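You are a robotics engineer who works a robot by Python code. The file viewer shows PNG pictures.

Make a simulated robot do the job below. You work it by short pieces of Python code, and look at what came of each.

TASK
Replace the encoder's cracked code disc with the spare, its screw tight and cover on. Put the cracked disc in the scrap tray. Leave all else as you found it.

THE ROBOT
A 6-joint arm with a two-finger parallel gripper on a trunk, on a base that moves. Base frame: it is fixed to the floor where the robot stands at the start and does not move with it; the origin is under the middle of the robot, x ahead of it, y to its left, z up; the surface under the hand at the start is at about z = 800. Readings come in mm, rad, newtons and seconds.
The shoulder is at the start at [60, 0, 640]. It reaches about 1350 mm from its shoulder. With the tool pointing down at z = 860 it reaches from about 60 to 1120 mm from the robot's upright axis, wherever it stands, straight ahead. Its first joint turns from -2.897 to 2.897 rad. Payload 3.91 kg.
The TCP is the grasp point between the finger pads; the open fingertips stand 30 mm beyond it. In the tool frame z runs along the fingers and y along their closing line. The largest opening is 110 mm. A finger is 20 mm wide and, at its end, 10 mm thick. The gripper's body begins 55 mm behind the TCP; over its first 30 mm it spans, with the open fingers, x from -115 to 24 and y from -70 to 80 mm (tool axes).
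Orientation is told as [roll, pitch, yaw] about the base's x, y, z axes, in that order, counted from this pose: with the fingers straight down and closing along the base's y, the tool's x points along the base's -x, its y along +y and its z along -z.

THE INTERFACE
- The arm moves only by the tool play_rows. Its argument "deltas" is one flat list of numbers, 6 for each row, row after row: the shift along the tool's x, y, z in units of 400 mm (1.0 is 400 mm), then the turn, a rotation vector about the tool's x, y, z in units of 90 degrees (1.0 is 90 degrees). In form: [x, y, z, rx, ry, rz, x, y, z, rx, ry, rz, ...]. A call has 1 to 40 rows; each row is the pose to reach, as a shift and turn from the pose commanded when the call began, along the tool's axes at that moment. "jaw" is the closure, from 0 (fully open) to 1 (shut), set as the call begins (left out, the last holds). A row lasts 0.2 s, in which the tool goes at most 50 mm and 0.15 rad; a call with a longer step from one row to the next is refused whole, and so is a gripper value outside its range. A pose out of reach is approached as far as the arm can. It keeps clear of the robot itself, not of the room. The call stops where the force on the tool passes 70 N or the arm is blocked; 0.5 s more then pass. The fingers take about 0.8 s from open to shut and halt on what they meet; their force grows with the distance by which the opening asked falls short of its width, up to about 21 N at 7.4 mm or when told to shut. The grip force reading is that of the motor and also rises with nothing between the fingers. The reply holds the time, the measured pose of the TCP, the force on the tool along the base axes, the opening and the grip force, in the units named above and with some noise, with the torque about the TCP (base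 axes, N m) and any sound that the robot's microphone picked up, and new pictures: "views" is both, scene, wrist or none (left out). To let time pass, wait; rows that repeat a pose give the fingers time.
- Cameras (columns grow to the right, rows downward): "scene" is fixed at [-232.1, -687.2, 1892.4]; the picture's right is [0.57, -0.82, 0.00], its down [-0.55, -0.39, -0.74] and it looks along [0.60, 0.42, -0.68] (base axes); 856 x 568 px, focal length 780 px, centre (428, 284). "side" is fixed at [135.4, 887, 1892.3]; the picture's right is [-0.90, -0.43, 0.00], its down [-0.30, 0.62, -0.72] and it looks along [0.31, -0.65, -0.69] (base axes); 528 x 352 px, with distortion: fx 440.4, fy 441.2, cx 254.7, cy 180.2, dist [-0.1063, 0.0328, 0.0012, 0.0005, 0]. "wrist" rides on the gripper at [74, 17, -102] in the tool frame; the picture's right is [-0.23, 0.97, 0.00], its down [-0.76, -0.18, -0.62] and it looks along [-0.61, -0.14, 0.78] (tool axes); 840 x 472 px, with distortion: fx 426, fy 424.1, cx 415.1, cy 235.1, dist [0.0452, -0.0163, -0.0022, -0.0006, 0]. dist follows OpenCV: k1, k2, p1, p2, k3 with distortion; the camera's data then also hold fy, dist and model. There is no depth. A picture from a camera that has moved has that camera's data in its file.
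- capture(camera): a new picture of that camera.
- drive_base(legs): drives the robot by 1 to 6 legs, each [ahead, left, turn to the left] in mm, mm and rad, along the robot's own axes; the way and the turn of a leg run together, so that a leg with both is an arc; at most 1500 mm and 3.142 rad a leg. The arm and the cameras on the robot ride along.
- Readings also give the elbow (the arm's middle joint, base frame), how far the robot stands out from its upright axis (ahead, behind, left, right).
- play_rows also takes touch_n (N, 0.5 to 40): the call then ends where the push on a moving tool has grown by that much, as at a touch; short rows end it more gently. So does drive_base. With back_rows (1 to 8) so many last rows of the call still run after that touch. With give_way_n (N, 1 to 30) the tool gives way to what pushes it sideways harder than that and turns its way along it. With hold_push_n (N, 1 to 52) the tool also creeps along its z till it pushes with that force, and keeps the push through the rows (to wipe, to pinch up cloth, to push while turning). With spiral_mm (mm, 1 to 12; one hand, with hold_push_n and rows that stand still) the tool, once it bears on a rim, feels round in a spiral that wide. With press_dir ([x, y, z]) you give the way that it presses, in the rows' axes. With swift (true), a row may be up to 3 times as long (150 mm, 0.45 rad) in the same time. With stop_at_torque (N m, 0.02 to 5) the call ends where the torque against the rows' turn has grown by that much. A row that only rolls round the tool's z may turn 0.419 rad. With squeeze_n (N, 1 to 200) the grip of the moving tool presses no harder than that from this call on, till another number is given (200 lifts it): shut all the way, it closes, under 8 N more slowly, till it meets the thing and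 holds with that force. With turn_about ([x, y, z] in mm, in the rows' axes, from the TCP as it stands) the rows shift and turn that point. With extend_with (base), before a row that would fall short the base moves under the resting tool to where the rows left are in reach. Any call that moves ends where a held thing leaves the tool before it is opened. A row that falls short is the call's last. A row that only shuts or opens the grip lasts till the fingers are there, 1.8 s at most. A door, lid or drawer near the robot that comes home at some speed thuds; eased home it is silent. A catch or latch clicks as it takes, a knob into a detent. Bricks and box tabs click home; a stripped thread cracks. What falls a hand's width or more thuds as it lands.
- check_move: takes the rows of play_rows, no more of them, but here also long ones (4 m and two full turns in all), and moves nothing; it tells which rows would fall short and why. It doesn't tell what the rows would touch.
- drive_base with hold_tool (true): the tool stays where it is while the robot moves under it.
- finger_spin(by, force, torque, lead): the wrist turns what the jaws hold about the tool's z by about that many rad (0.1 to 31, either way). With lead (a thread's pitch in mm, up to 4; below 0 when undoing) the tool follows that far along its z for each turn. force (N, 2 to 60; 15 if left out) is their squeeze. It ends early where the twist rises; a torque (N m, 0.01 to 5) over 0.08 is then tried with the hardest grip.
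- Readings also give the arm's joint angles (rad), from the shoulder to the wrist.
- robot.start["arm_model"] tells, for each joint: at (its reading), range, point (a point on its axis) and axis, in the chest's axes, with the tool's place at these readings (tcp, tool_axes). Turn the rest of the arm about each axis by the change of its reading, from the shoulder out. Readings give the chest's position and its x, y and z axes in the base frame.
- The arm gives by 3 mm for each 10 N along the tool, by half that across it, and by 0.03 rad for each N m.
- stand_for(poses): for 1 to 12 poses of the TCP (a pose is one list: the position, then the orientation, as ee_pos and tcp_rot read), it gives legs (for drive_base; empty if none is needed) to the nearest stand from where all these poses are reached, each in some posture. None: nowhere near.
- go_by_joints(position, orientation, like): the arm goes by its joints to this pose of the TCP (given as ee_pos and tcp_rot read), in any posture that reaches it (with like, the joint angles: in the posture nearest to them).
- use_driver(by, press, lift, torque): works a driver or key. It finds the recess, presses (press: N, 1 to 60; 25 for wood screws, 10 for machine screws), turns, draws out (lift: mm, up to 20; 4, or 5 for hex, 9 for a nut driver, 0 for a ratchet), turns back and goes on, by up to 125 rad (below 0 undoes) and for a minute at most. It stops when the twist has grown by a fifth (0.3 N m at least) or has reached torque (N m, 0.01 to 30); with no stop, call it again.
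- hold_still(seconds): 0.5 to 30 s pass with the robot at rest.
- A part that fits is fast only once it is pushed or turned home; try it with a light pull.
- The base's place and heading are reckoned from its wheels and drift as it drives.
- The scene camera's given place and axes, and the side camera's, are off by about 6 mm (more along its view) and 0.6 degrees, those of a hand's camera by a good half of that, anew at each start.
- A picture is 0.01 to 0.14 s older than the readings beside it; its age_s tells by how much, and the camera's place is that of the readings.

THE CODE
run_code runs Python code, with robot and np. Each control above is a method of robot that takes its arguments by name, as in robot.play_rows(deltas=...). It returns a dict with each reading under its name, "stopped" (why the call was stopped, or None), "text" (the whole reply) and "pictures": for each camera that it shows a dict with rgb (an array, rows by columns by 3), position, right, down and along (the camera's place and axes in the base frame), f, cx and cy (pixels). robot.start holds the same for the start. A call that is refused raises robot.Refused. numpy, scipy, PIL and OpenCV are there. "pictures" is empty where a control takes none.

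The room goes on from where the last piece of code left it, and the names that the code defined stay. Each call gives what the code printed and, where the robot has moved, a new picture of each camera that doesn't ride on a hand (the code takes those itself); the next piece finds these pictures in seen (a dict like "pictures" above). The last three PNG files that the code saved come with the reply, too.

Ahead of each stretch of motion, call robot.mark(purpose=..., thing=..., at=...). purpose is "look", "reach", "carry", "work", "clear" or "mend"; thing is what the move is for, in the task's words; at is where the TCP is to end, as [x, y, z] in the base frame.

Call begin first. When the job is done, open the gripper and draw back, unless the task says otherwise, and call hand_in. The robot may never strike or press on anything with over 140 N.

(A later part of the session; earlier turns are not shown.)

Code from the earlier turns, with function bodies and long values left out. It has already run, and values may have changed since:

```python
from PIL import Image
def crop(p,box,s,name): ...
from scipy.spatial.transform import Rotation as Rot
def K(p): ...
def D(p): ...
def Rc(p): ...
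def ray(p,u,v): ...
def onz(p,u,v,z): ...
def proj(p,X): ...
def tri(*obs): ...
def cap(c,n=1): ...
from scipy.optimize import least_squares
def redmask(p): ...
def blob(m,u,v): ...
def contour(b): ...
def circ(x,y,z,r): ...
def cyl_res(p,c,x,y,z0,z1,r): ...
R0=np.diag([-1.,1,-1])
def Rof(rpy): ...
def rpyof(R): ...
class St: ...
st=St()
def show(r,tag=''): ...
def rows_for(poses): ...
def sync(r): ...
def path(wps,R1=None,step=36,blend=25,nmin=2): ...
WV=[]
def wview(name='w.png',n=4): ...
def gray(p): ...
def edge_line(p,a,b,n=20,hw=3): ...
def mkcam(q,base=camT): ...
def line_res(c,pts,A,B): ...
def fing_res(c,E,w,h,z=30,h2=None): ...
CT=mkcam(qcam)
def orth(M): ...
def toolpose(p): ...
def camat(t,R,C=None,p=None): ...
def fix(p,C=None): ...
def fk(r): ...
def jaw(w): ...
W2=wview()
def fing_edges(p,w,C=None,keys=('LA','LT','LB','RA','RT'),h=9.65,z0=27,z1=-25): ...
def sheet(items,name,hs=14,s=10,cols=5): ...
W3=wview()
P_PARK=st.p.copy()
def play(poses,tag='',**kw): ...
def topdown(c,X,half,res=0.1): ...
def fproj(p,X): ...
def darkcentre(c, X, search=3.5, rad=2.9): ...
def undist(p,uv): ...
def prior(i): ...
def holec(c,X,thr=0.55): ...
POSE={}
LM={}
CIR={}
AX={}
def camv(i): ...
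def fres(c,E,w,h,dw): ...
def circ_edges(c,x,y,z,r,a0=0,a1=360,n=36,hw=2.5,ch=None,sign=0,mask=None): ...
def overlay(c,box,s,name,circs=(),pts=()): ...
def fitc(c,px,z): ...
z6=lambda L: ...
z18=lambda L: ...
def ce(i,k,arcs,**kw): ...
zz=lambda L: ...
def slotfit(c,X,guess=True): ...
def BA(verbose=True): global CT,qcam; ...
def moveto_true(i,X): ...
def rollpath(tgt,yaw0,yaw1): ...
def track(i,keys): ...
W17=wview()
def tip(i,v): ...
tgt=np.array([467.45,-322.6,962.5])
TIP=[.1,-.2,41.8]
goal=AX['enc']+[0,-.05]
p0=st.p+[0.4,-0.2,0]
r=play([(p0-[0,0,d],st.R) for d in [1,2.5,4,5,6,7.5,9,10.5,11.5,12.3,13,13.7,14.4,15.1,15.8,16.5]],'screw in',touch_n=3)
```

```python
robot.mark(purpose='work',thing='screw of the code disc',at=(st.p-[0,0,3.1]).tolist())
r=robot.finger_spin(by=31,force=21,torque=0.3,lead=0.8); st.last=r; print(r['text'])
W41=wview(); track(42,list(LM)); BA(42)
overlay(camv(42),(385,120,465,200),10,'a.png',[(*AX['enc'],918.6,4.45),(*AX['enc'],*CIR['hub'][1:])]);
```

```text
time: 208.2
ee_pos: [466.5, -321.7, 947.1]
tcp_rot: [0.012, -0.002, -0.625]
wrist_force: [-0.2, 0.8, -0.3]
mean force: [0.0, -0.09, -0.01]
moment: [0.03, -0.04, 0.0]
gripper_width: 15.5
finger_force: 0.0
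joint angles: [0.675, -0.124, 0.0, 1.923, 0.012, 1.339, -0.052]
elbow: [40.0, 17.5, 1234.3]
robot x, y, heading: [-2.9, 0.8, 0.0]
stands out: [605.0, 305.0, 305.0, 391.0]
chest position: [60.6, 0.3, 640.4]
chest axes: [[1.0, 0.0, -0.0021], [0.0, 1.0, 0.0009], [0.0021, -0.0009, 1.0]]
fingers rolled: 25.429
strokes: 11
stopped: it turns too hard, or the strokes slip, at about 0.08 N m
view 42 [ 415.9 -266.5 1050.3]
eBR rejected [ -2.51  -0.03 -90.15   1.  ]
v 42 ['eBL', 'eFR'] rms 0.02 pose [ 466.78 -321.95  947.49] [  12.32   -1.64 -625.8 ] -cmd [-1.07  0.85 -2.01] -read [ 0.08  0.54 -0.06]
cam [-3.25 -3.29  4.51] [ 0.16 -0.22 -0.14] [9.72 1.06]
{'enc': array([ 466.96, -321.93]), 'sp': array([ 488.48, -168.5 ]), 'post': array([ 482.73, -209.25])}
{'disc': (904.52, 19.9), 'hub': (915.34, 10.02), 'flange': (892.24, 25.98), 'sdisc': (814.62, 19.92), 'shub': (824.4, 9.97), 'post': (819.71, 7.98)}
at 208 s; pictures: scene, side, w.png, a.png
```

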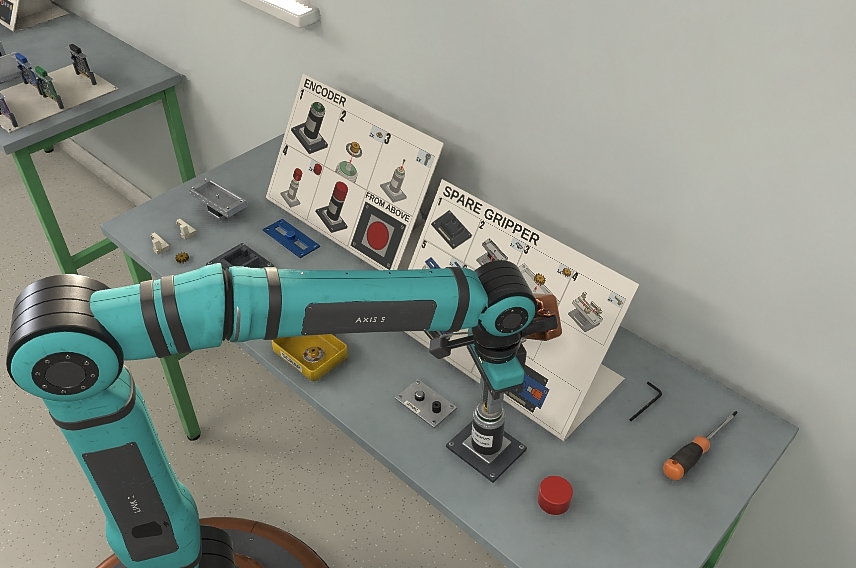

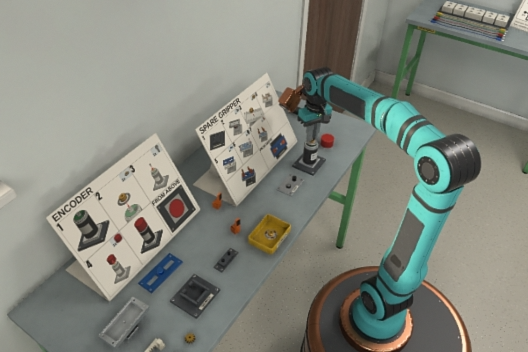

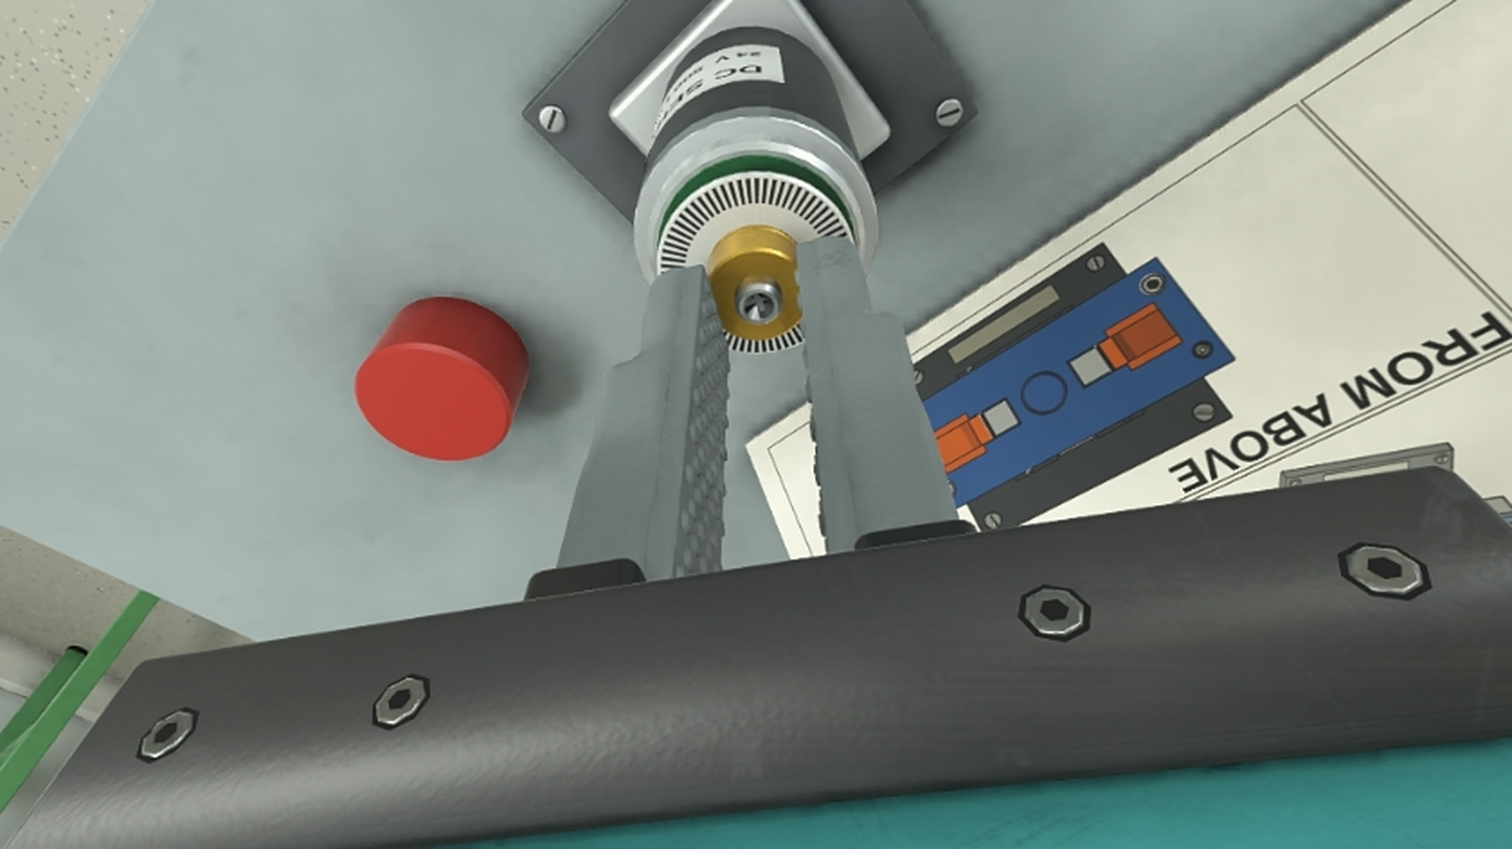

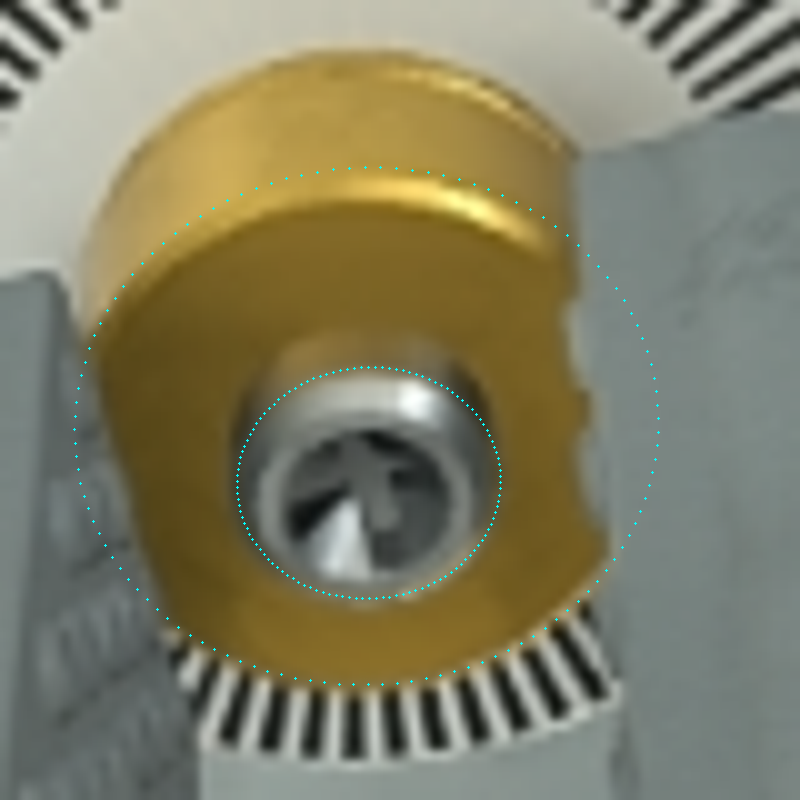

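```python
st.p=st.p-[0,0,2.9]; st.R=Rof([0,0,-0.61]); WV[42]['cmd']=st.p.copy()
robot.mark(purpose='work',thing='screw of the code disc',at=st.p.tolist())
r=play([(st.p,st.R)],'grip',jaw=1.0,squeeze_n=200)
y0=-0.61
r=robot.play_rows(deltas=rows_for([(st.p,Rof([0,0,y0-0.07*i])) for i in range(1,9)]),stop_at_torque=0.2); st.last=r; show(r)
st.R=Rof([0,0,(r['tcp_rot'][2]+0.015) if r['stopped'] else y0-0.56])
W42=wview(None); track(43,['eBL','eFR','eFL','eBR']); BA(43)
ims=[topdown(camv(i),[*AX['enc'],919.5],6,.025)[0] for i in (9,12,42,43)]
Image.fromarray(np.hstack(ims)).save('a.png')
```

```text
grip t 208.8 pos [466.3, -321.9, 947.2] rot [0.012, -0.002, -0.625] F [3.6, -1.0, -0.3] M [-0.05, -0.07, -0.02] w 7.6 ff 20.8 stop None
   | mean force: [1.42, -0.93, 0.17]
   | joints allow a turn about the tool's z of: [2.967, -2.967]
   cmd [ 467.85 -322.8   946.6 ]
 t 210.9 pos [466.0, -322.0, 947.4] rot [0.015, 0.006, -1.177] F [1.1, 2.4, 0.7] M [0.07, -0.03, 0.05] w 7.6 ff 21.7 stop None
   | joints allow a turn about the tool's z of: [2.443, -3.491]
view 43 [ 452.5 -248.4 1050.7]
eFR rejected [-1.36 28.85  0.55 -0.38]
eBR rejected [ -2.41   1.7  -14.18   0.18]
cam [-3.25 -3.29  4.51] [ 0.16 -0.22 -0.14] [9.72 1.06]
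{'enc': array([ 466.96, -321.93]), 'sp': array([ 488.48, -168.5 ]), 'post': array([ 482.73, -209.25])}
{'disc': (904.52, 19.9), 'hub': (915.34, 10.02), 'flange': (892.24, 25.98), 'sdisc': (814.62, 19.92), 'shub': (824.4, 9.97), 'post': (819.71, 7.98)}
at 211 s; pictures: scene, side, a.png
```

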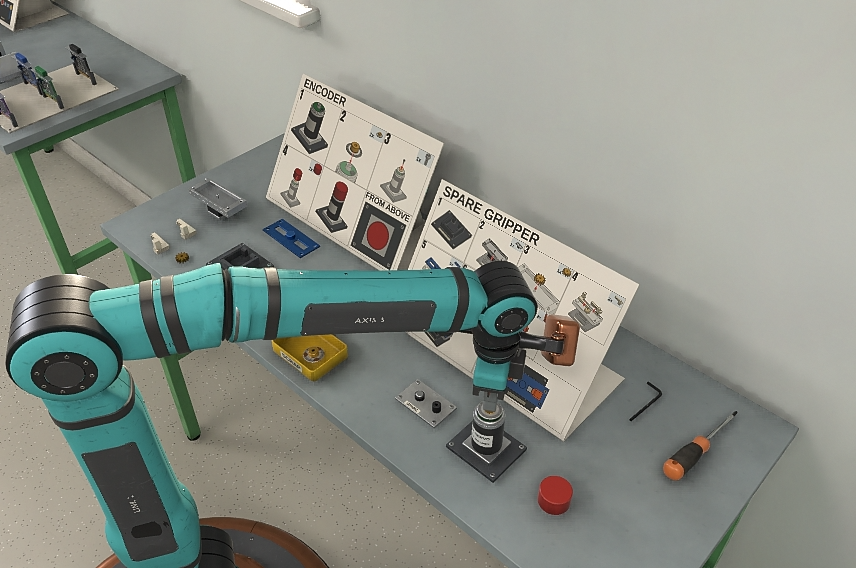

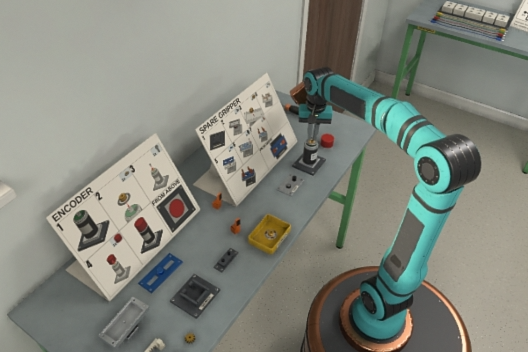

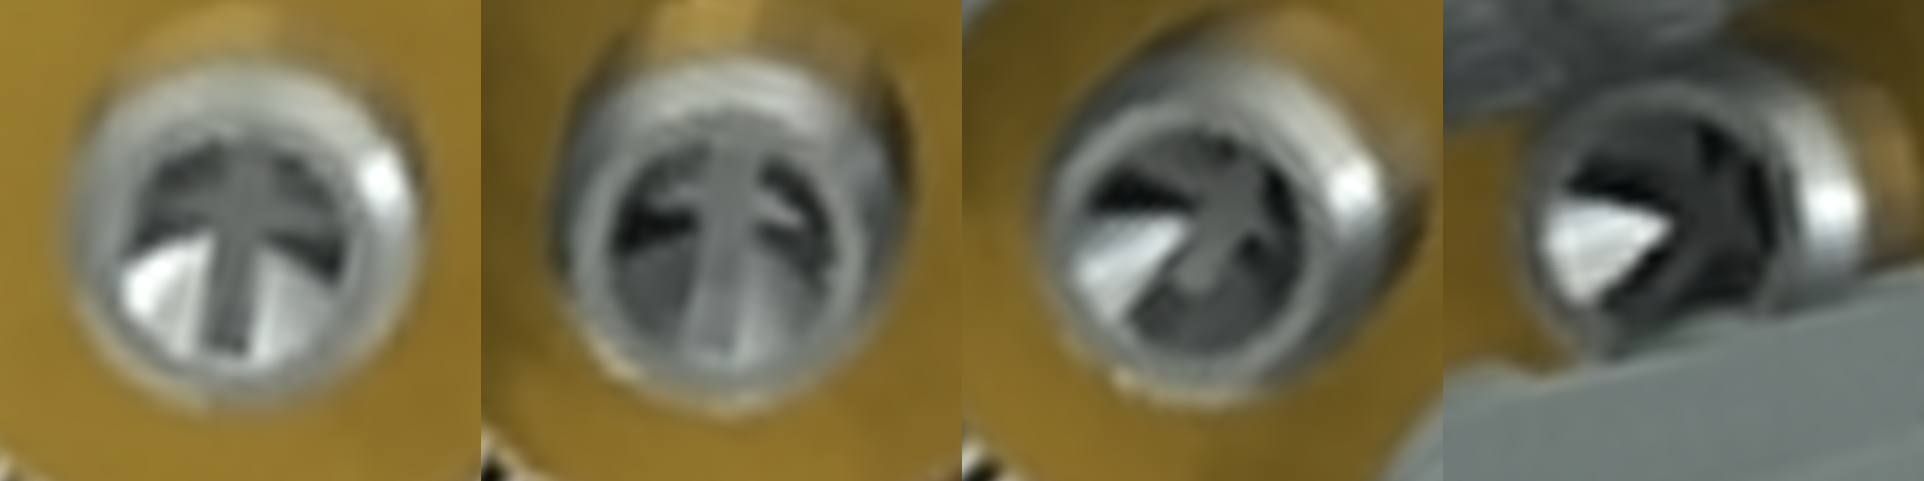

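```python
robot.mark(purpose='clear',thing='screw of the code disc',at=st.p.tolist())
r=play([(st.p,st.R)],'open',jaw=jaw(68))
W43=wview(None); crop(W43,(345,50,505,210),6,'a.png')
robot.mark(purpose='reach',thing='encoder cover',at=P_PARK.tolist())
r=play(path([st.p+[0,0,30],[445,-465,975],[445,-465,872]],R0,blend=45),'to cover')
W44=wview(); track(45,['eBR','eFR']); BA(45)
# cover's place on the bench, from this view and from the view at letting go
for i in (8,45):
    c=camv(i); u,v=fproj(c,[445,-463,828])[0]; cc=contour(blob(redmask(c),int(u),int(v)))
    rr=least_squares(lambda q:cyl_res(c,cc,*q,25.3),[445,-463,798,830],diff_step=1e-4,loss='soft_l1'); print(i,rr.x,POSE[i][:3])
print(POSE[7][:3],POSE[4][:3])
```

```text
open t 211.9 pos [467.2, -322.4, 947.9] rot [0.014, 0.007, -1.187] F [0.2, 0.1, -0.1] M [-0.03, 0.02, -0.02] w 68.4 ff 0.1 stop None
   | mean force: [0.15, 0.31, 0.2]
   | joints allow a turn about the tool's z of: [2.443, -3.491]
   cmd [ 467.85 -322.8   946.6 ]
view 44 [ 453.1 -249.5 1051.5]
to cover t 215.0 pos [443.5, -463.1, 872.7] rot [0.01, -0.009, -0.013] F [-0.5, -0.3, -0.1] M [-0.04, -0.01, -0.04] w 68.4 ff 0.0 stop None
   | joints allow a turn about the tool's z of: [3.84, -2.094]
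   cmd [ 445. -465.  872.]
view 45 [ 367.2 -444.8  974.9]
v 45 ['eBR'] rms 0.01 pose [ 442.86 -463.16  872.65] [  8.99  -8.67 -12.24] -cmd [-2.14  1.84  0.65] -read [-0.04 -0.59 -0.27]
cam [-3.26 -3.29  4.53] [ 0.16 -0.22 -0.14] [9.72 1.05]
{'enc': array([ 466.95, -321.9 ]), 'sp': array([ 488.46, -168.52]), 'post': array([ 482.71, -209.27])}
{'disc': (904.55, 19.89), 'hub': (915.37, 10.02), 'flange': (892.28, 25.97), 'sdisc': (814.69, 19.91), 'shub': (824.46, 9.96), 'post': (819.77, 7.98)}
8 [ 443.77 -463.41  799.14  830.81] [ 443.91 -463.02  834.1 ]
45 [ 444.16 -463.18  798.91  830.71] [ 442.86 -463.16  872.65]
[ 444.77 -463.11  833.88] [ 468.02 -322.15  927.94]
at 215 s; pictures: scene, side, a.png, w.png
```

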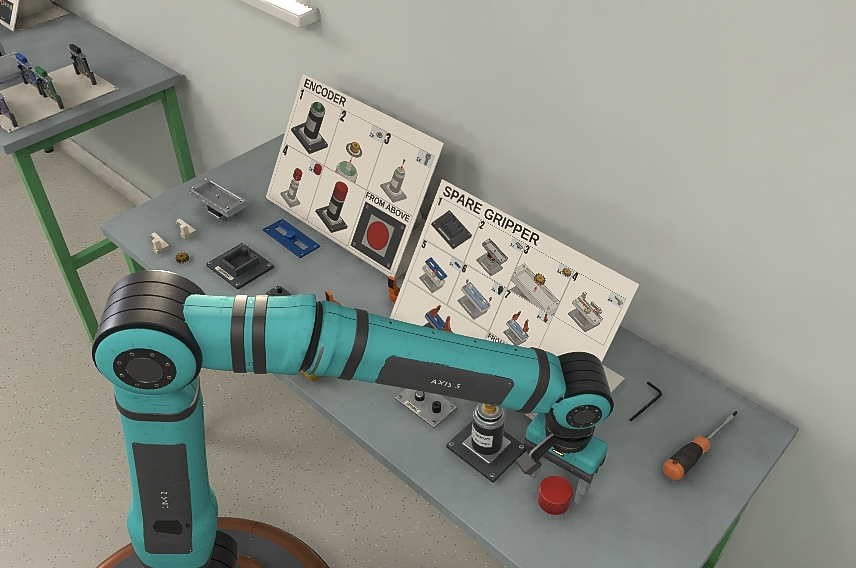

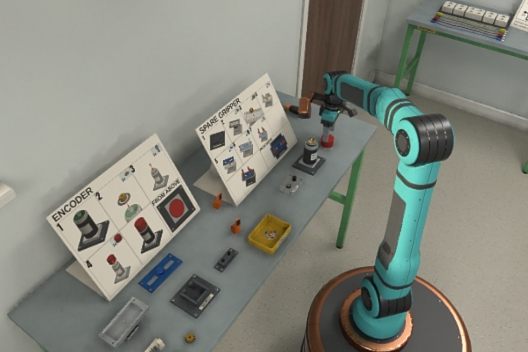

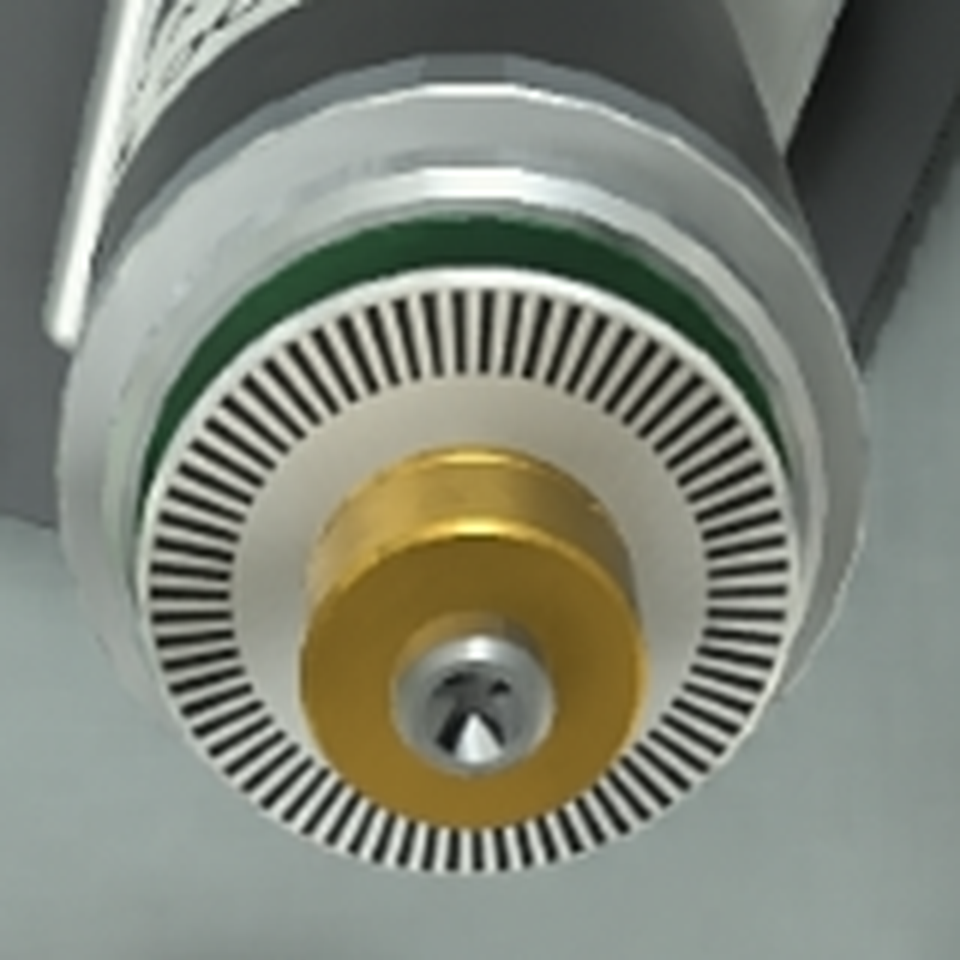

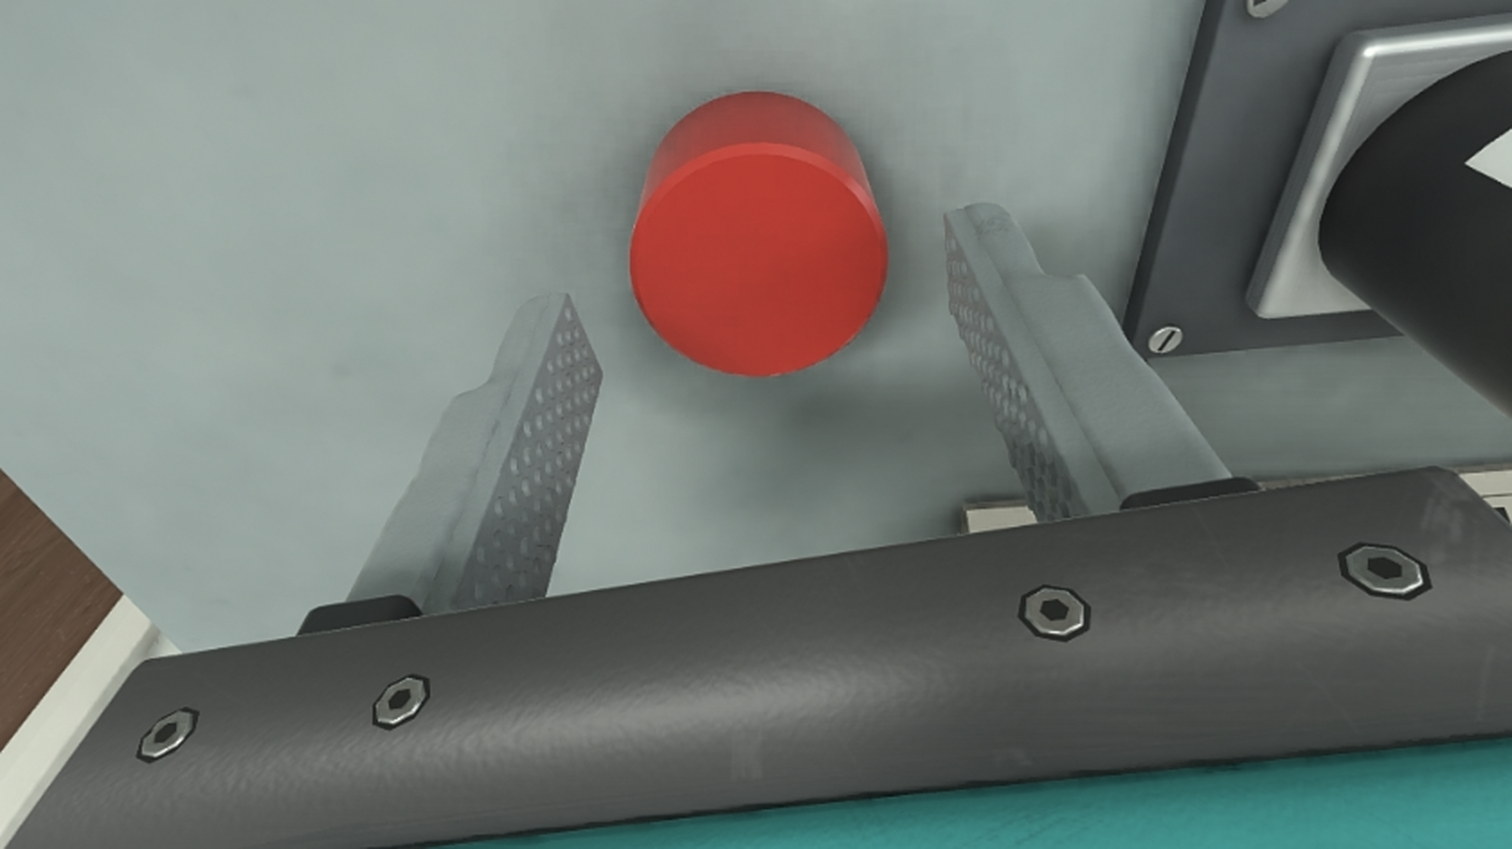

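```python
st.R=Rof([0.008,-0.007,-0.012])
tgt=moveto_true(45,[444.0,-463.2,834.0])+[-.2,0,0]
robot.mark(purpose='reach',thing='encoder cover',at=tgt.tolist())
r=play(path([tgt],R0,step=14),'down')
W45=wview(None); track(46,['eBR','eFR'])
r=play([(st.p,st.R)],'grip',jaw=1.0)
W46=wview(None); track(47,['eBR','eFR']); BA(46)
def cover_in_hand(w):
    cc=contour(blob(redmask(w),425,190)); return least_squares(lambda q:cyl_res(CT,cc,*(q-100),25.3),np.array([0,0,36,4.])+100,diff_step=1e-3,loss='soft_l1').x-100
print(cover_in_hand(W2),cover_in_hand(W3),cover_in_hand(W46))
if 49<r['gripper_width']<53:
    robot.mark(purpose='carry',thing='encoder cover',at=[467.9,-322.9,926])
    r=play(path([[tgt[0],tgt[1],990],[467.9,-322.9,990],[467.9,-322.9,962]],blend=45),'to encoder')
    W47=wview(); track(48,['eBL','pBR','pBL']); ce(48,'flange',[(110,130),(-140,-115)],hw=3); BA(48)
    h=cover_in_hand(W47); print(h,tip(48,h[:3]),tip(3,cover_in_hand(W2)[:3]),AX['enc'])
```

```text
down t 216.5 pos [442.6, -463.7, 832.8] rot [0.003, -0.005, 0.0] F [0.1, -0.6, 0.4] M [0.01, -0.02, 0.01] w 68.4 ff 0.1 stop None
   | joints allow a turn about the tool's z of: [3.84, -2.094]
   cmd [ 445.94 -465.04  833.35]
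view 46 [ 366.9 -446.5  934.9]
grip t 217.5 pos [444.1, -463.4, 832.8] rot [0.004, -0.002, -0.002] F [0.8, 0.2, 0.8] M [0.02, -0.03, 0.04] w 51.5 ff 20.2 stop None
   | mean force: [-0.06, -0.06, -0.21]
   | joints allow a turn about the tool's z of: [3.84, -2.094]
   cmd [ 445.94 -465.04  833.35]
view 47 [ 369.1 -448.   935.3]
v 46 ['eBR', 'eFR'] rms 0.02 pose [ 442.56 -463.95  833.12] [ 1.96 -4.58 -1.39] -cmd [-3.38  1.09 -0.23] -read [ 0.37 -0.19  0.23]
v 47 ['eBR', 'eFR'] rms 0.03 pose [ 443.29 -463.99  833.01] [ 3.44 -1.38 -1.17] -cmd [-2.65  1.05 -0.34] -read [-0.64  0.22  0.02]
cam [-3.26 -3.3   4.52] [ 0.15 -0.21 -0.15] [9.72 1.05]
{'enc': array([ 466.95, -321.91]), 'sp': array([ 488.46, -168.51]), 'post': array([ 482.71, -209.25])}
{'disc': (904.55, 19.89), 'hub': (915.36, 10.02), 'flange': (892.26, 25.98), 'sdisc': (814.67, 19.91), 'shub': (824.45, 9.97), 'post': (819.76, 7.98)}
[ 1.01  0.81 35.13  3.44] [ 0.68 -0.25 36.23  3.74] [-2.22 -0.46 37.78  3.59]
to encoder t 220.5 pos [465.9, -322.1, 962.2] rot [-0.002, -0.001, -0.001] F [0.5, 1.0, -0.9] M [-0.01, 0.0, 0.03] w 51.5 ff 20.8 stop None
   | joints allow a turn about the tool's z of: [3.665, -2.269]
   cmd [ 467.9 -322.9  962. ]
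view 48 [ 390.7 -303.6 1063.9]
v 48 ['eBL', 'pBR', 'pBL'] rms 0.05 pose [ 465.62 -321.23  961.59] [-1.06 -0.26 -1.8 ] -cmd [-2.28  1.67 -0.41] -read [ 0.17  0.37 -0.32]
cam [-3.26 -3.3   4.51] [ 0.15 -0.21 -0.15] [9.72 1.05]
{'enc': array([ 466.95, -321.93]), 'sp': array([ 488.46, -168.51]), 'post': array([ 482.71, -209.26])}
{'disc': (904.55, 19.89), 'hub': (915.36, 10.02), 'flange': (892.26, 25.98), 'sdisc': (814.68, 19.92), 'shub': (824.46, 9.97), 'post': (819.77, 7.98)}
[-1.25 -0.29 35.54  2.83] [ 466.89 -321.56  926.04] [ 466.75 -321.9   893.15] [ 466.95 -321.93]
at 221 s; pictures: scene, side, w.png
```

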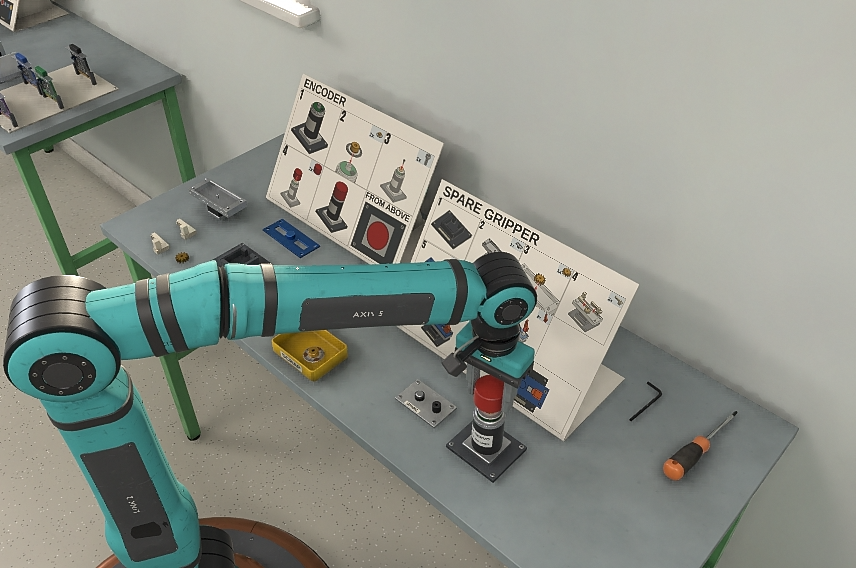

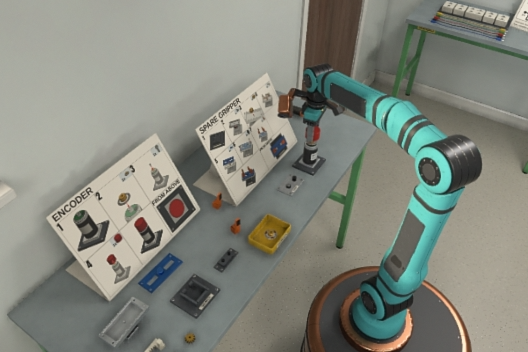

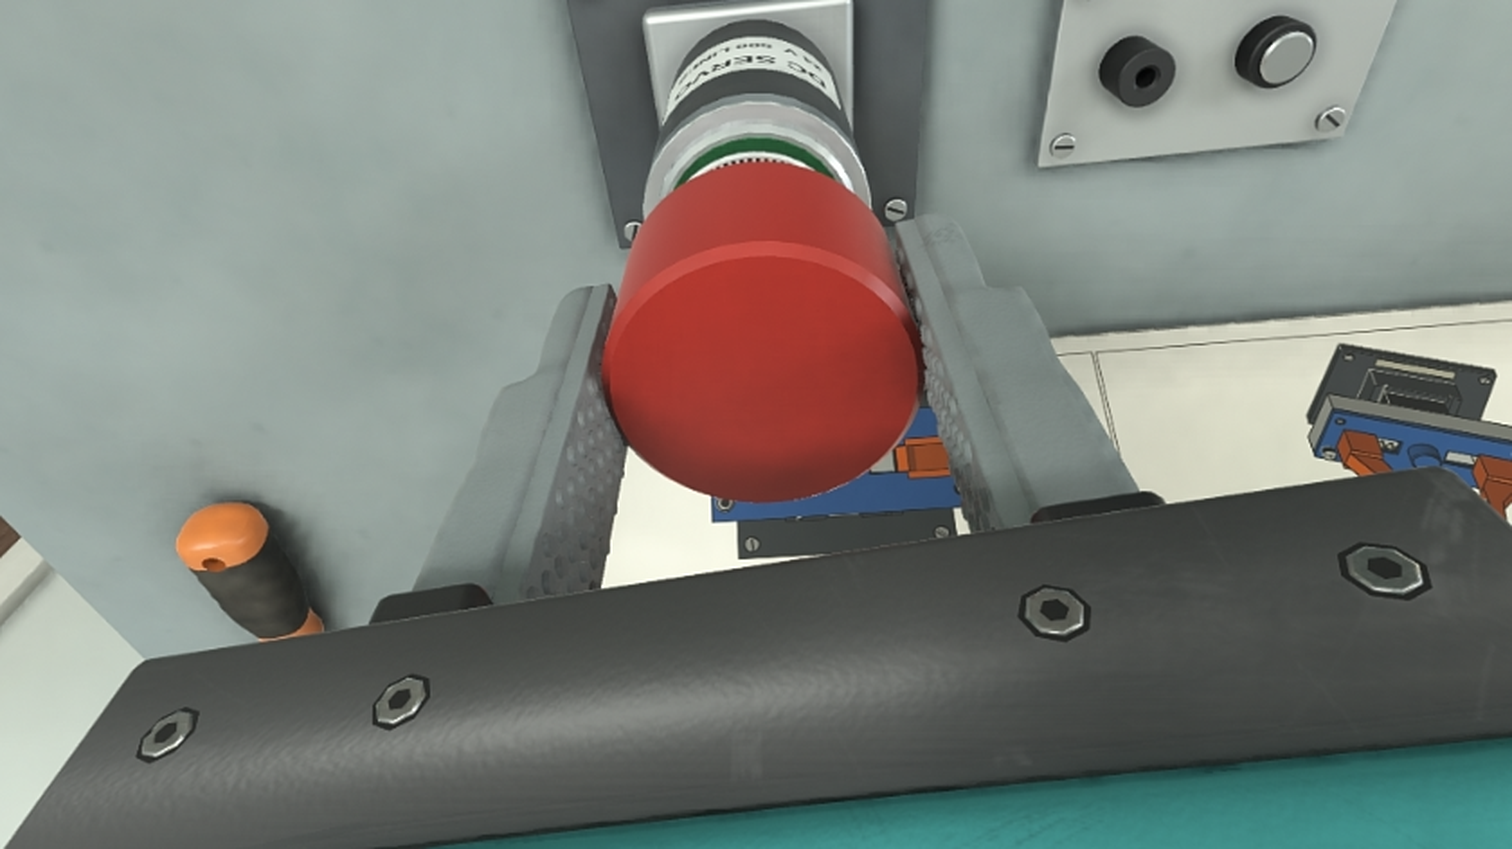

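```python
def cov_edges(w,x,y,zb):
    ct=dict(CT); ct['rgb']=w['rgb']
    eb=circ_edges(ct,x,y,zb,26,-45,70,24,hw=4,ch=[-1,1,.5])
    et=circ_edges(ct,x,y,zb-32,24.5,-50,75,24,hw=4,ch=[1,1,1])
    ef=circ_edges(ct,x,y,zb-32,24.5,150,230,16,hw=4,ch=[-1,1,1])
    return ct,eb,np.vstack([et,ef])
def cov_res(q,eb,et,H,rt,rb):
    Rr=Rot.from_rotvec([q[3],q[4],0]).as_matrix(); out=[]
    for e,h,r_ in((eb,0,rb),(et,-H,rt)):
        d=undist(CT,e)@Rc(CT).T@Rr; o=(CT['position']-q[:3])@Rr; X=o+d*((h-o[2])/d[:,2])[:,None]; out.append(np.hypot(X[:,0],X[:,1])-r_)
    return np.concatenate(out)
def intool(i,X): return Rof(POSE[i][3:]).T@(np.array(X)-POSE[i][:3])
c0=intool(3,[*AX['enc'],892.5]); zt=Rof(POSE[3][3:]).T@[0,0,-1]; print(c0)
ct3,eb,et=cov_edges(W2,*c0)
rr=least_squares(lambda s:cov_res(np.r_[c0[:2],s[3],-zt[1],zt[0]],eb,et,*s[:3]),[32,24.5,26,c0[2]],loss='soft_l1',f_scale=.1); print(rr.x,np.median(abs(rr.fun))); shp=rr.x[:3]
ims=[overlay(ct3,(320,60,530,290),4,None,[],[eb,et])]
def cov_pose(i,g):
    ct,eb,et=cov_edges(WV[i],*g)
    rr=least_squares(lambda q:np.r_[cov_res(q,eb,et,*shp),q[3:]*3],[*g,0,0],loss='soft_l1',f_scale=.1); q=rr.x
    ax=Rof(POSE[i][3:])@Rot.from_rotvec([q[3],q[4],0]).as_matrix()[:,2]
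    print(i,'tool',q[:3],'world',tip(i,q[:3]),'tilt deg',ax[:2]*57.3,np.median(abs(rr.fun))); return q,overlay(ct,(320,60,530,290),4,None,[],[eb,et])
cov_pose(3,c0); cov_pose(4,[.9,-.2,35.5]); cov_pose(7,[.9,-.2,35.5]); cov_pose(47,[-.9,-.2,34.8]); q48,im=cov_pose(48,[-.9,-.2,34.8])
Image.fromarray(np.hstack(ims+[im])).save('a.png')
```

```text
[ 0.8   0.79 35.78]
[32.08 24.39 25.82 34.44] 0.04143056675795265
3 tool [ 0.79  0.83 34.45] world [ 466.96 -321.89  893.83] tilt deg [-0.02 -0.06] 0.021189655485601477
4 tool [ 0.95 -0.07 34.11] world [ 466.92 -322.15  893.83] tilt deg [-0.09  0.1 ] 0.028990560728990644
7 tool [ 0.97 -0.12 34.07] world [ 443.86 -463.23  799.76] tilt deg [ 0.17 -0.07] 0.027108250672636558
47 tool [-0.8  -0.1  33.12] world [ 444.13 -463.99  799.89] tilt deg [-0.22  0.17] 0.021984324288169432
48 tool [-0.73 -0.11 33.07] world [ 466.36 -321.38  928.51] tilt deg [-0.37 -0.11] 0.045145447784328496
at 221 s; pictures: a.png
```

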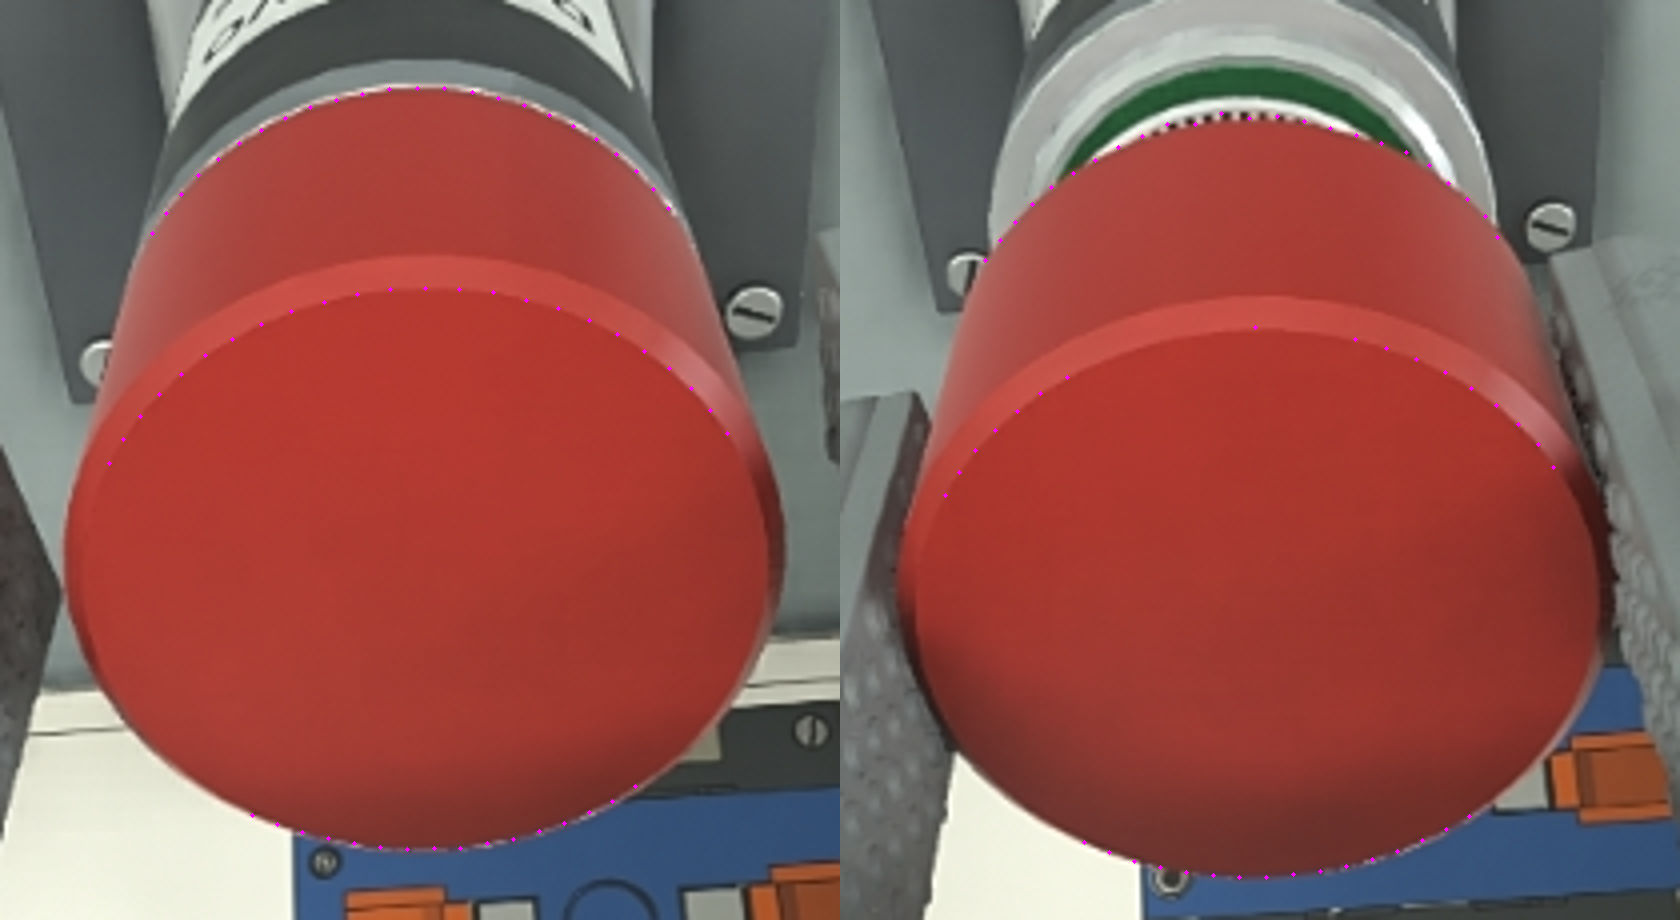

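```python
tgt=st.p+[0.55,-0.4,-34.7]
robot.mark(purpose='carry',thing='encoder cover',at=tgt.tolist())
r=play(path([tgt+[0,0,22],tgt+[0,0,9]],step=7,blend=4),'over disc',touch_n=4)
W48=wview(None); track(49,['eBL','pBR','pBL']); BA(49); q,im=cov_pose(49,[-.8,-.1,34.4]); X=tip(49,q[:3]); e=AX['enc']-X[:2]; print('err',e)
if not r['stopped'] and np.linalg.norm(e)<1.0:
    p0=st.p+[e[0]*.7,e[1]*.5,0]; dz=X[2]-893.83
    robot.mark(purpose='work',thing='encoder cover',at=(p0-[0,0,dz]).tolist())
    r=play([(p0-[0,0,d],st.R) for d in np.linspace(.5,dz+6,12)],'press',touch_n=18); st.p[:2]=p0[:2]
    W49=wview(); track(50,['eBL','pBR','pBL']); BA(50); q,im=cov_pose(50,[-.8,-.1,34.4])
```

```text
over disc t 222.3 pos [465.6, -321.8, 936.7] rot [-0.002, -0.002, -0.001] F [0.2, -0.1, -1.2] M [0.02, 0.01, 0.0] w 51.5 ff 21.1 stop None
   | joints allow a turn about the tool's z of: [3.665, -2.269]
   cmd [ 468.45 -323.3   936.3 ]
view 49 [ 391.6 -302.8 1037.2]
eBL rejected [0.11 3.85 0.01 0.7 ]
v 49 ['pBR', 'pBL'] rms 0.03 pose [ 465.99 -321.11  935.85] [-1.85 -1.39 -1.88] -cmd [-2.46  2.19 -0.45] -read [ 0.17 -0.02 -0.01]
cam [-3.26 -3.3   4.52] [ 0.16 -0.21 -0.14] [9.72 1.05]
{'enc': array([ 466.95, -321.93]), 'sp': array([ 488.45, -168.51]), 'post': array([ 482.7 , -209.26])}
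{'disc': (904.55, 19.9), 'hub': (915.36, 10.02), 'flange': (892.26, 25.98), 'sdisc': (814.68, 19.92), 'shub': (824.46, 9.97), 'post': (819.77, 7.98)}
49 tool [-0.74 -0.03 32.93] world [ 466.77 -321.21  902.92] tilt deg [-0.2  -0.07] 0.02763102340474788
err [ 0.18 -0.72]
press t 224.9 pos [466.3, -321.9, 926.7] rot [0.0, -0.004, -0.002] F [0.8, 1.0, 13.2] M [0.06, 0.0, -0.03] w 51.5 ff 20.8 stop None
   | joints allow a turn about the tool's z of: [3.665, -2.269]
   | heard: snap
   cmd [ 468.57 -323.66  921.21]
view 50 [ 391.5 -305.5 1028.7]
eBL rejected [-1.32 -0.01 -5.94  1.37]
v 50 ['pBR', 'pBL'] rms 0.02 pose [ 465.91 -321.83  926.67] [-0.37 -3.46 -1.88] -cmd [-2.66  1.83  5.46] -read [-0.36  0.71 -0.06]
cam [-3.26 -3.3   4.51] [ 0.15 -0.21 -0.15] [9.72 1.06]
{'enc': array([ 466.95, -321.94]), 'sp': array([ 488.46, -168.52]), 'post': array([ 482.71, -209.27])}
{'disc': (904.55, 19.9), 'hub': (915.36, 10.02), 'flange': (892.27, 25.98), 'sdisc': (814.68, 19.92), 'shub': (824.46, 9.97), 'post': (819.77, 7.98)}
50 tool [-0.94 -0.11 33.15] world [ 466.97 -321.95  893.52] tilt deg [ 0.11 -0.05] 0.016814314273659647
at 225 s; pictures: scene, side, w.png
```

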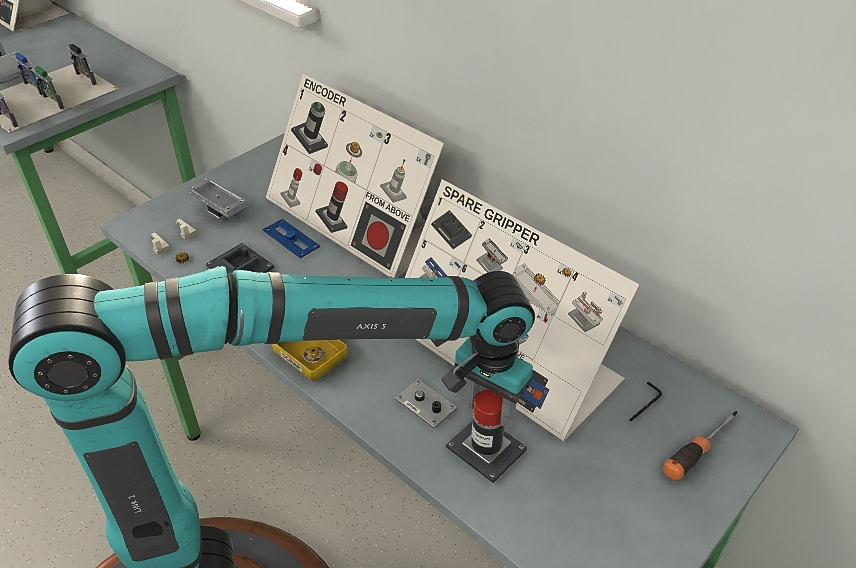

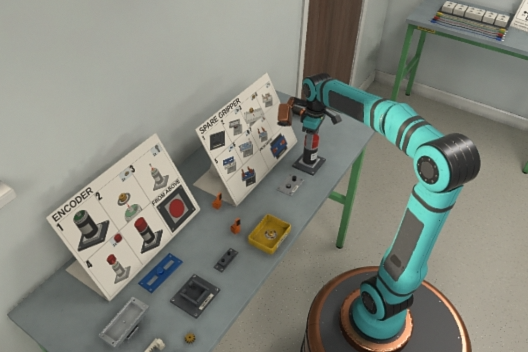

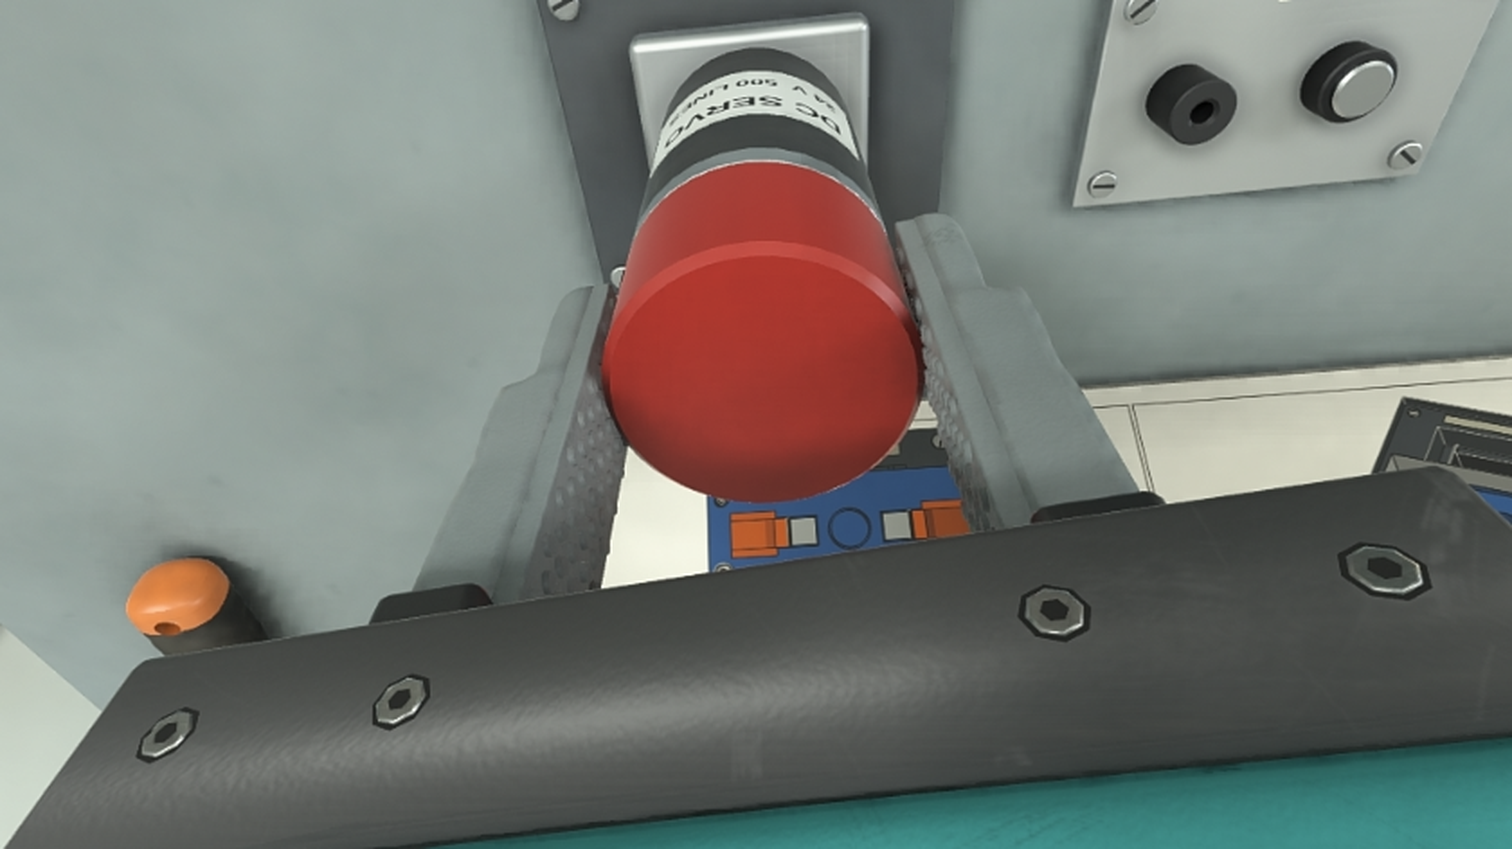

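```python
tgt=st.p+[0,0,6.9]
robot.mark(purpose='work',thing='encoder cover',at=tgt.tolist())
r=play(path([tgt],step=2.5)+[(tgt,st.R)]*2,'light pull')
W50=wview(None); track(51,['pBR','pBL']); BA(51); q,im=cov_pose(51,[-.8,-.1,34.4])
```

```text
light pull t 226.4 pos [466.3, -321.9, 926.7] rot [0.0, -0.004, -0.002] F [2.8, 1.5, -1.6] M [0.03, -0.05, -0.02] w 51.5 ff 20.9 stop None
   | mean force: [1.33, 1.34, -1.72]
   | joints allow a turn about the tool's z of: [3.665, -2.269]
   cmd [ 468.57 -323.66  928.11]
view 51 [ 391.6 -305.5 1028.8]
v 51 ['pBR', 'pBL'] rms 0.02 pose [ 465.93 -321.85  926.71] [-0.09 -3.26 -1.9 ] -cmd [-2.65  1.81 -1.4 ] -read [-0.38  0.66 -0.06]
cam [-3.26 -3.3   4.5 ] [ 0.15 -0.21 -0.15] [9.72 1.06]
{'enc': array([ 466.96, -321.96]), 'sp': array([ 488.47, -168.54]), 'post': array([ 482.72, -209.29])}
{'disc': (904.56, 19.9), 'hub': (915.37, 10.02), 'flange': (892.28, 25.98), 'sdisc': (814.68, 19.92), 'shub': (824.46, 9.97), 'post': (819.77, 7.98)}
51 tool [-0.94 -0.1  33.13] world [ 466.97 -321.96  893.58] tilt deg [ 0.1  -0.02] 0.017655783710967654
at 226 s; pictures: scene, side
```

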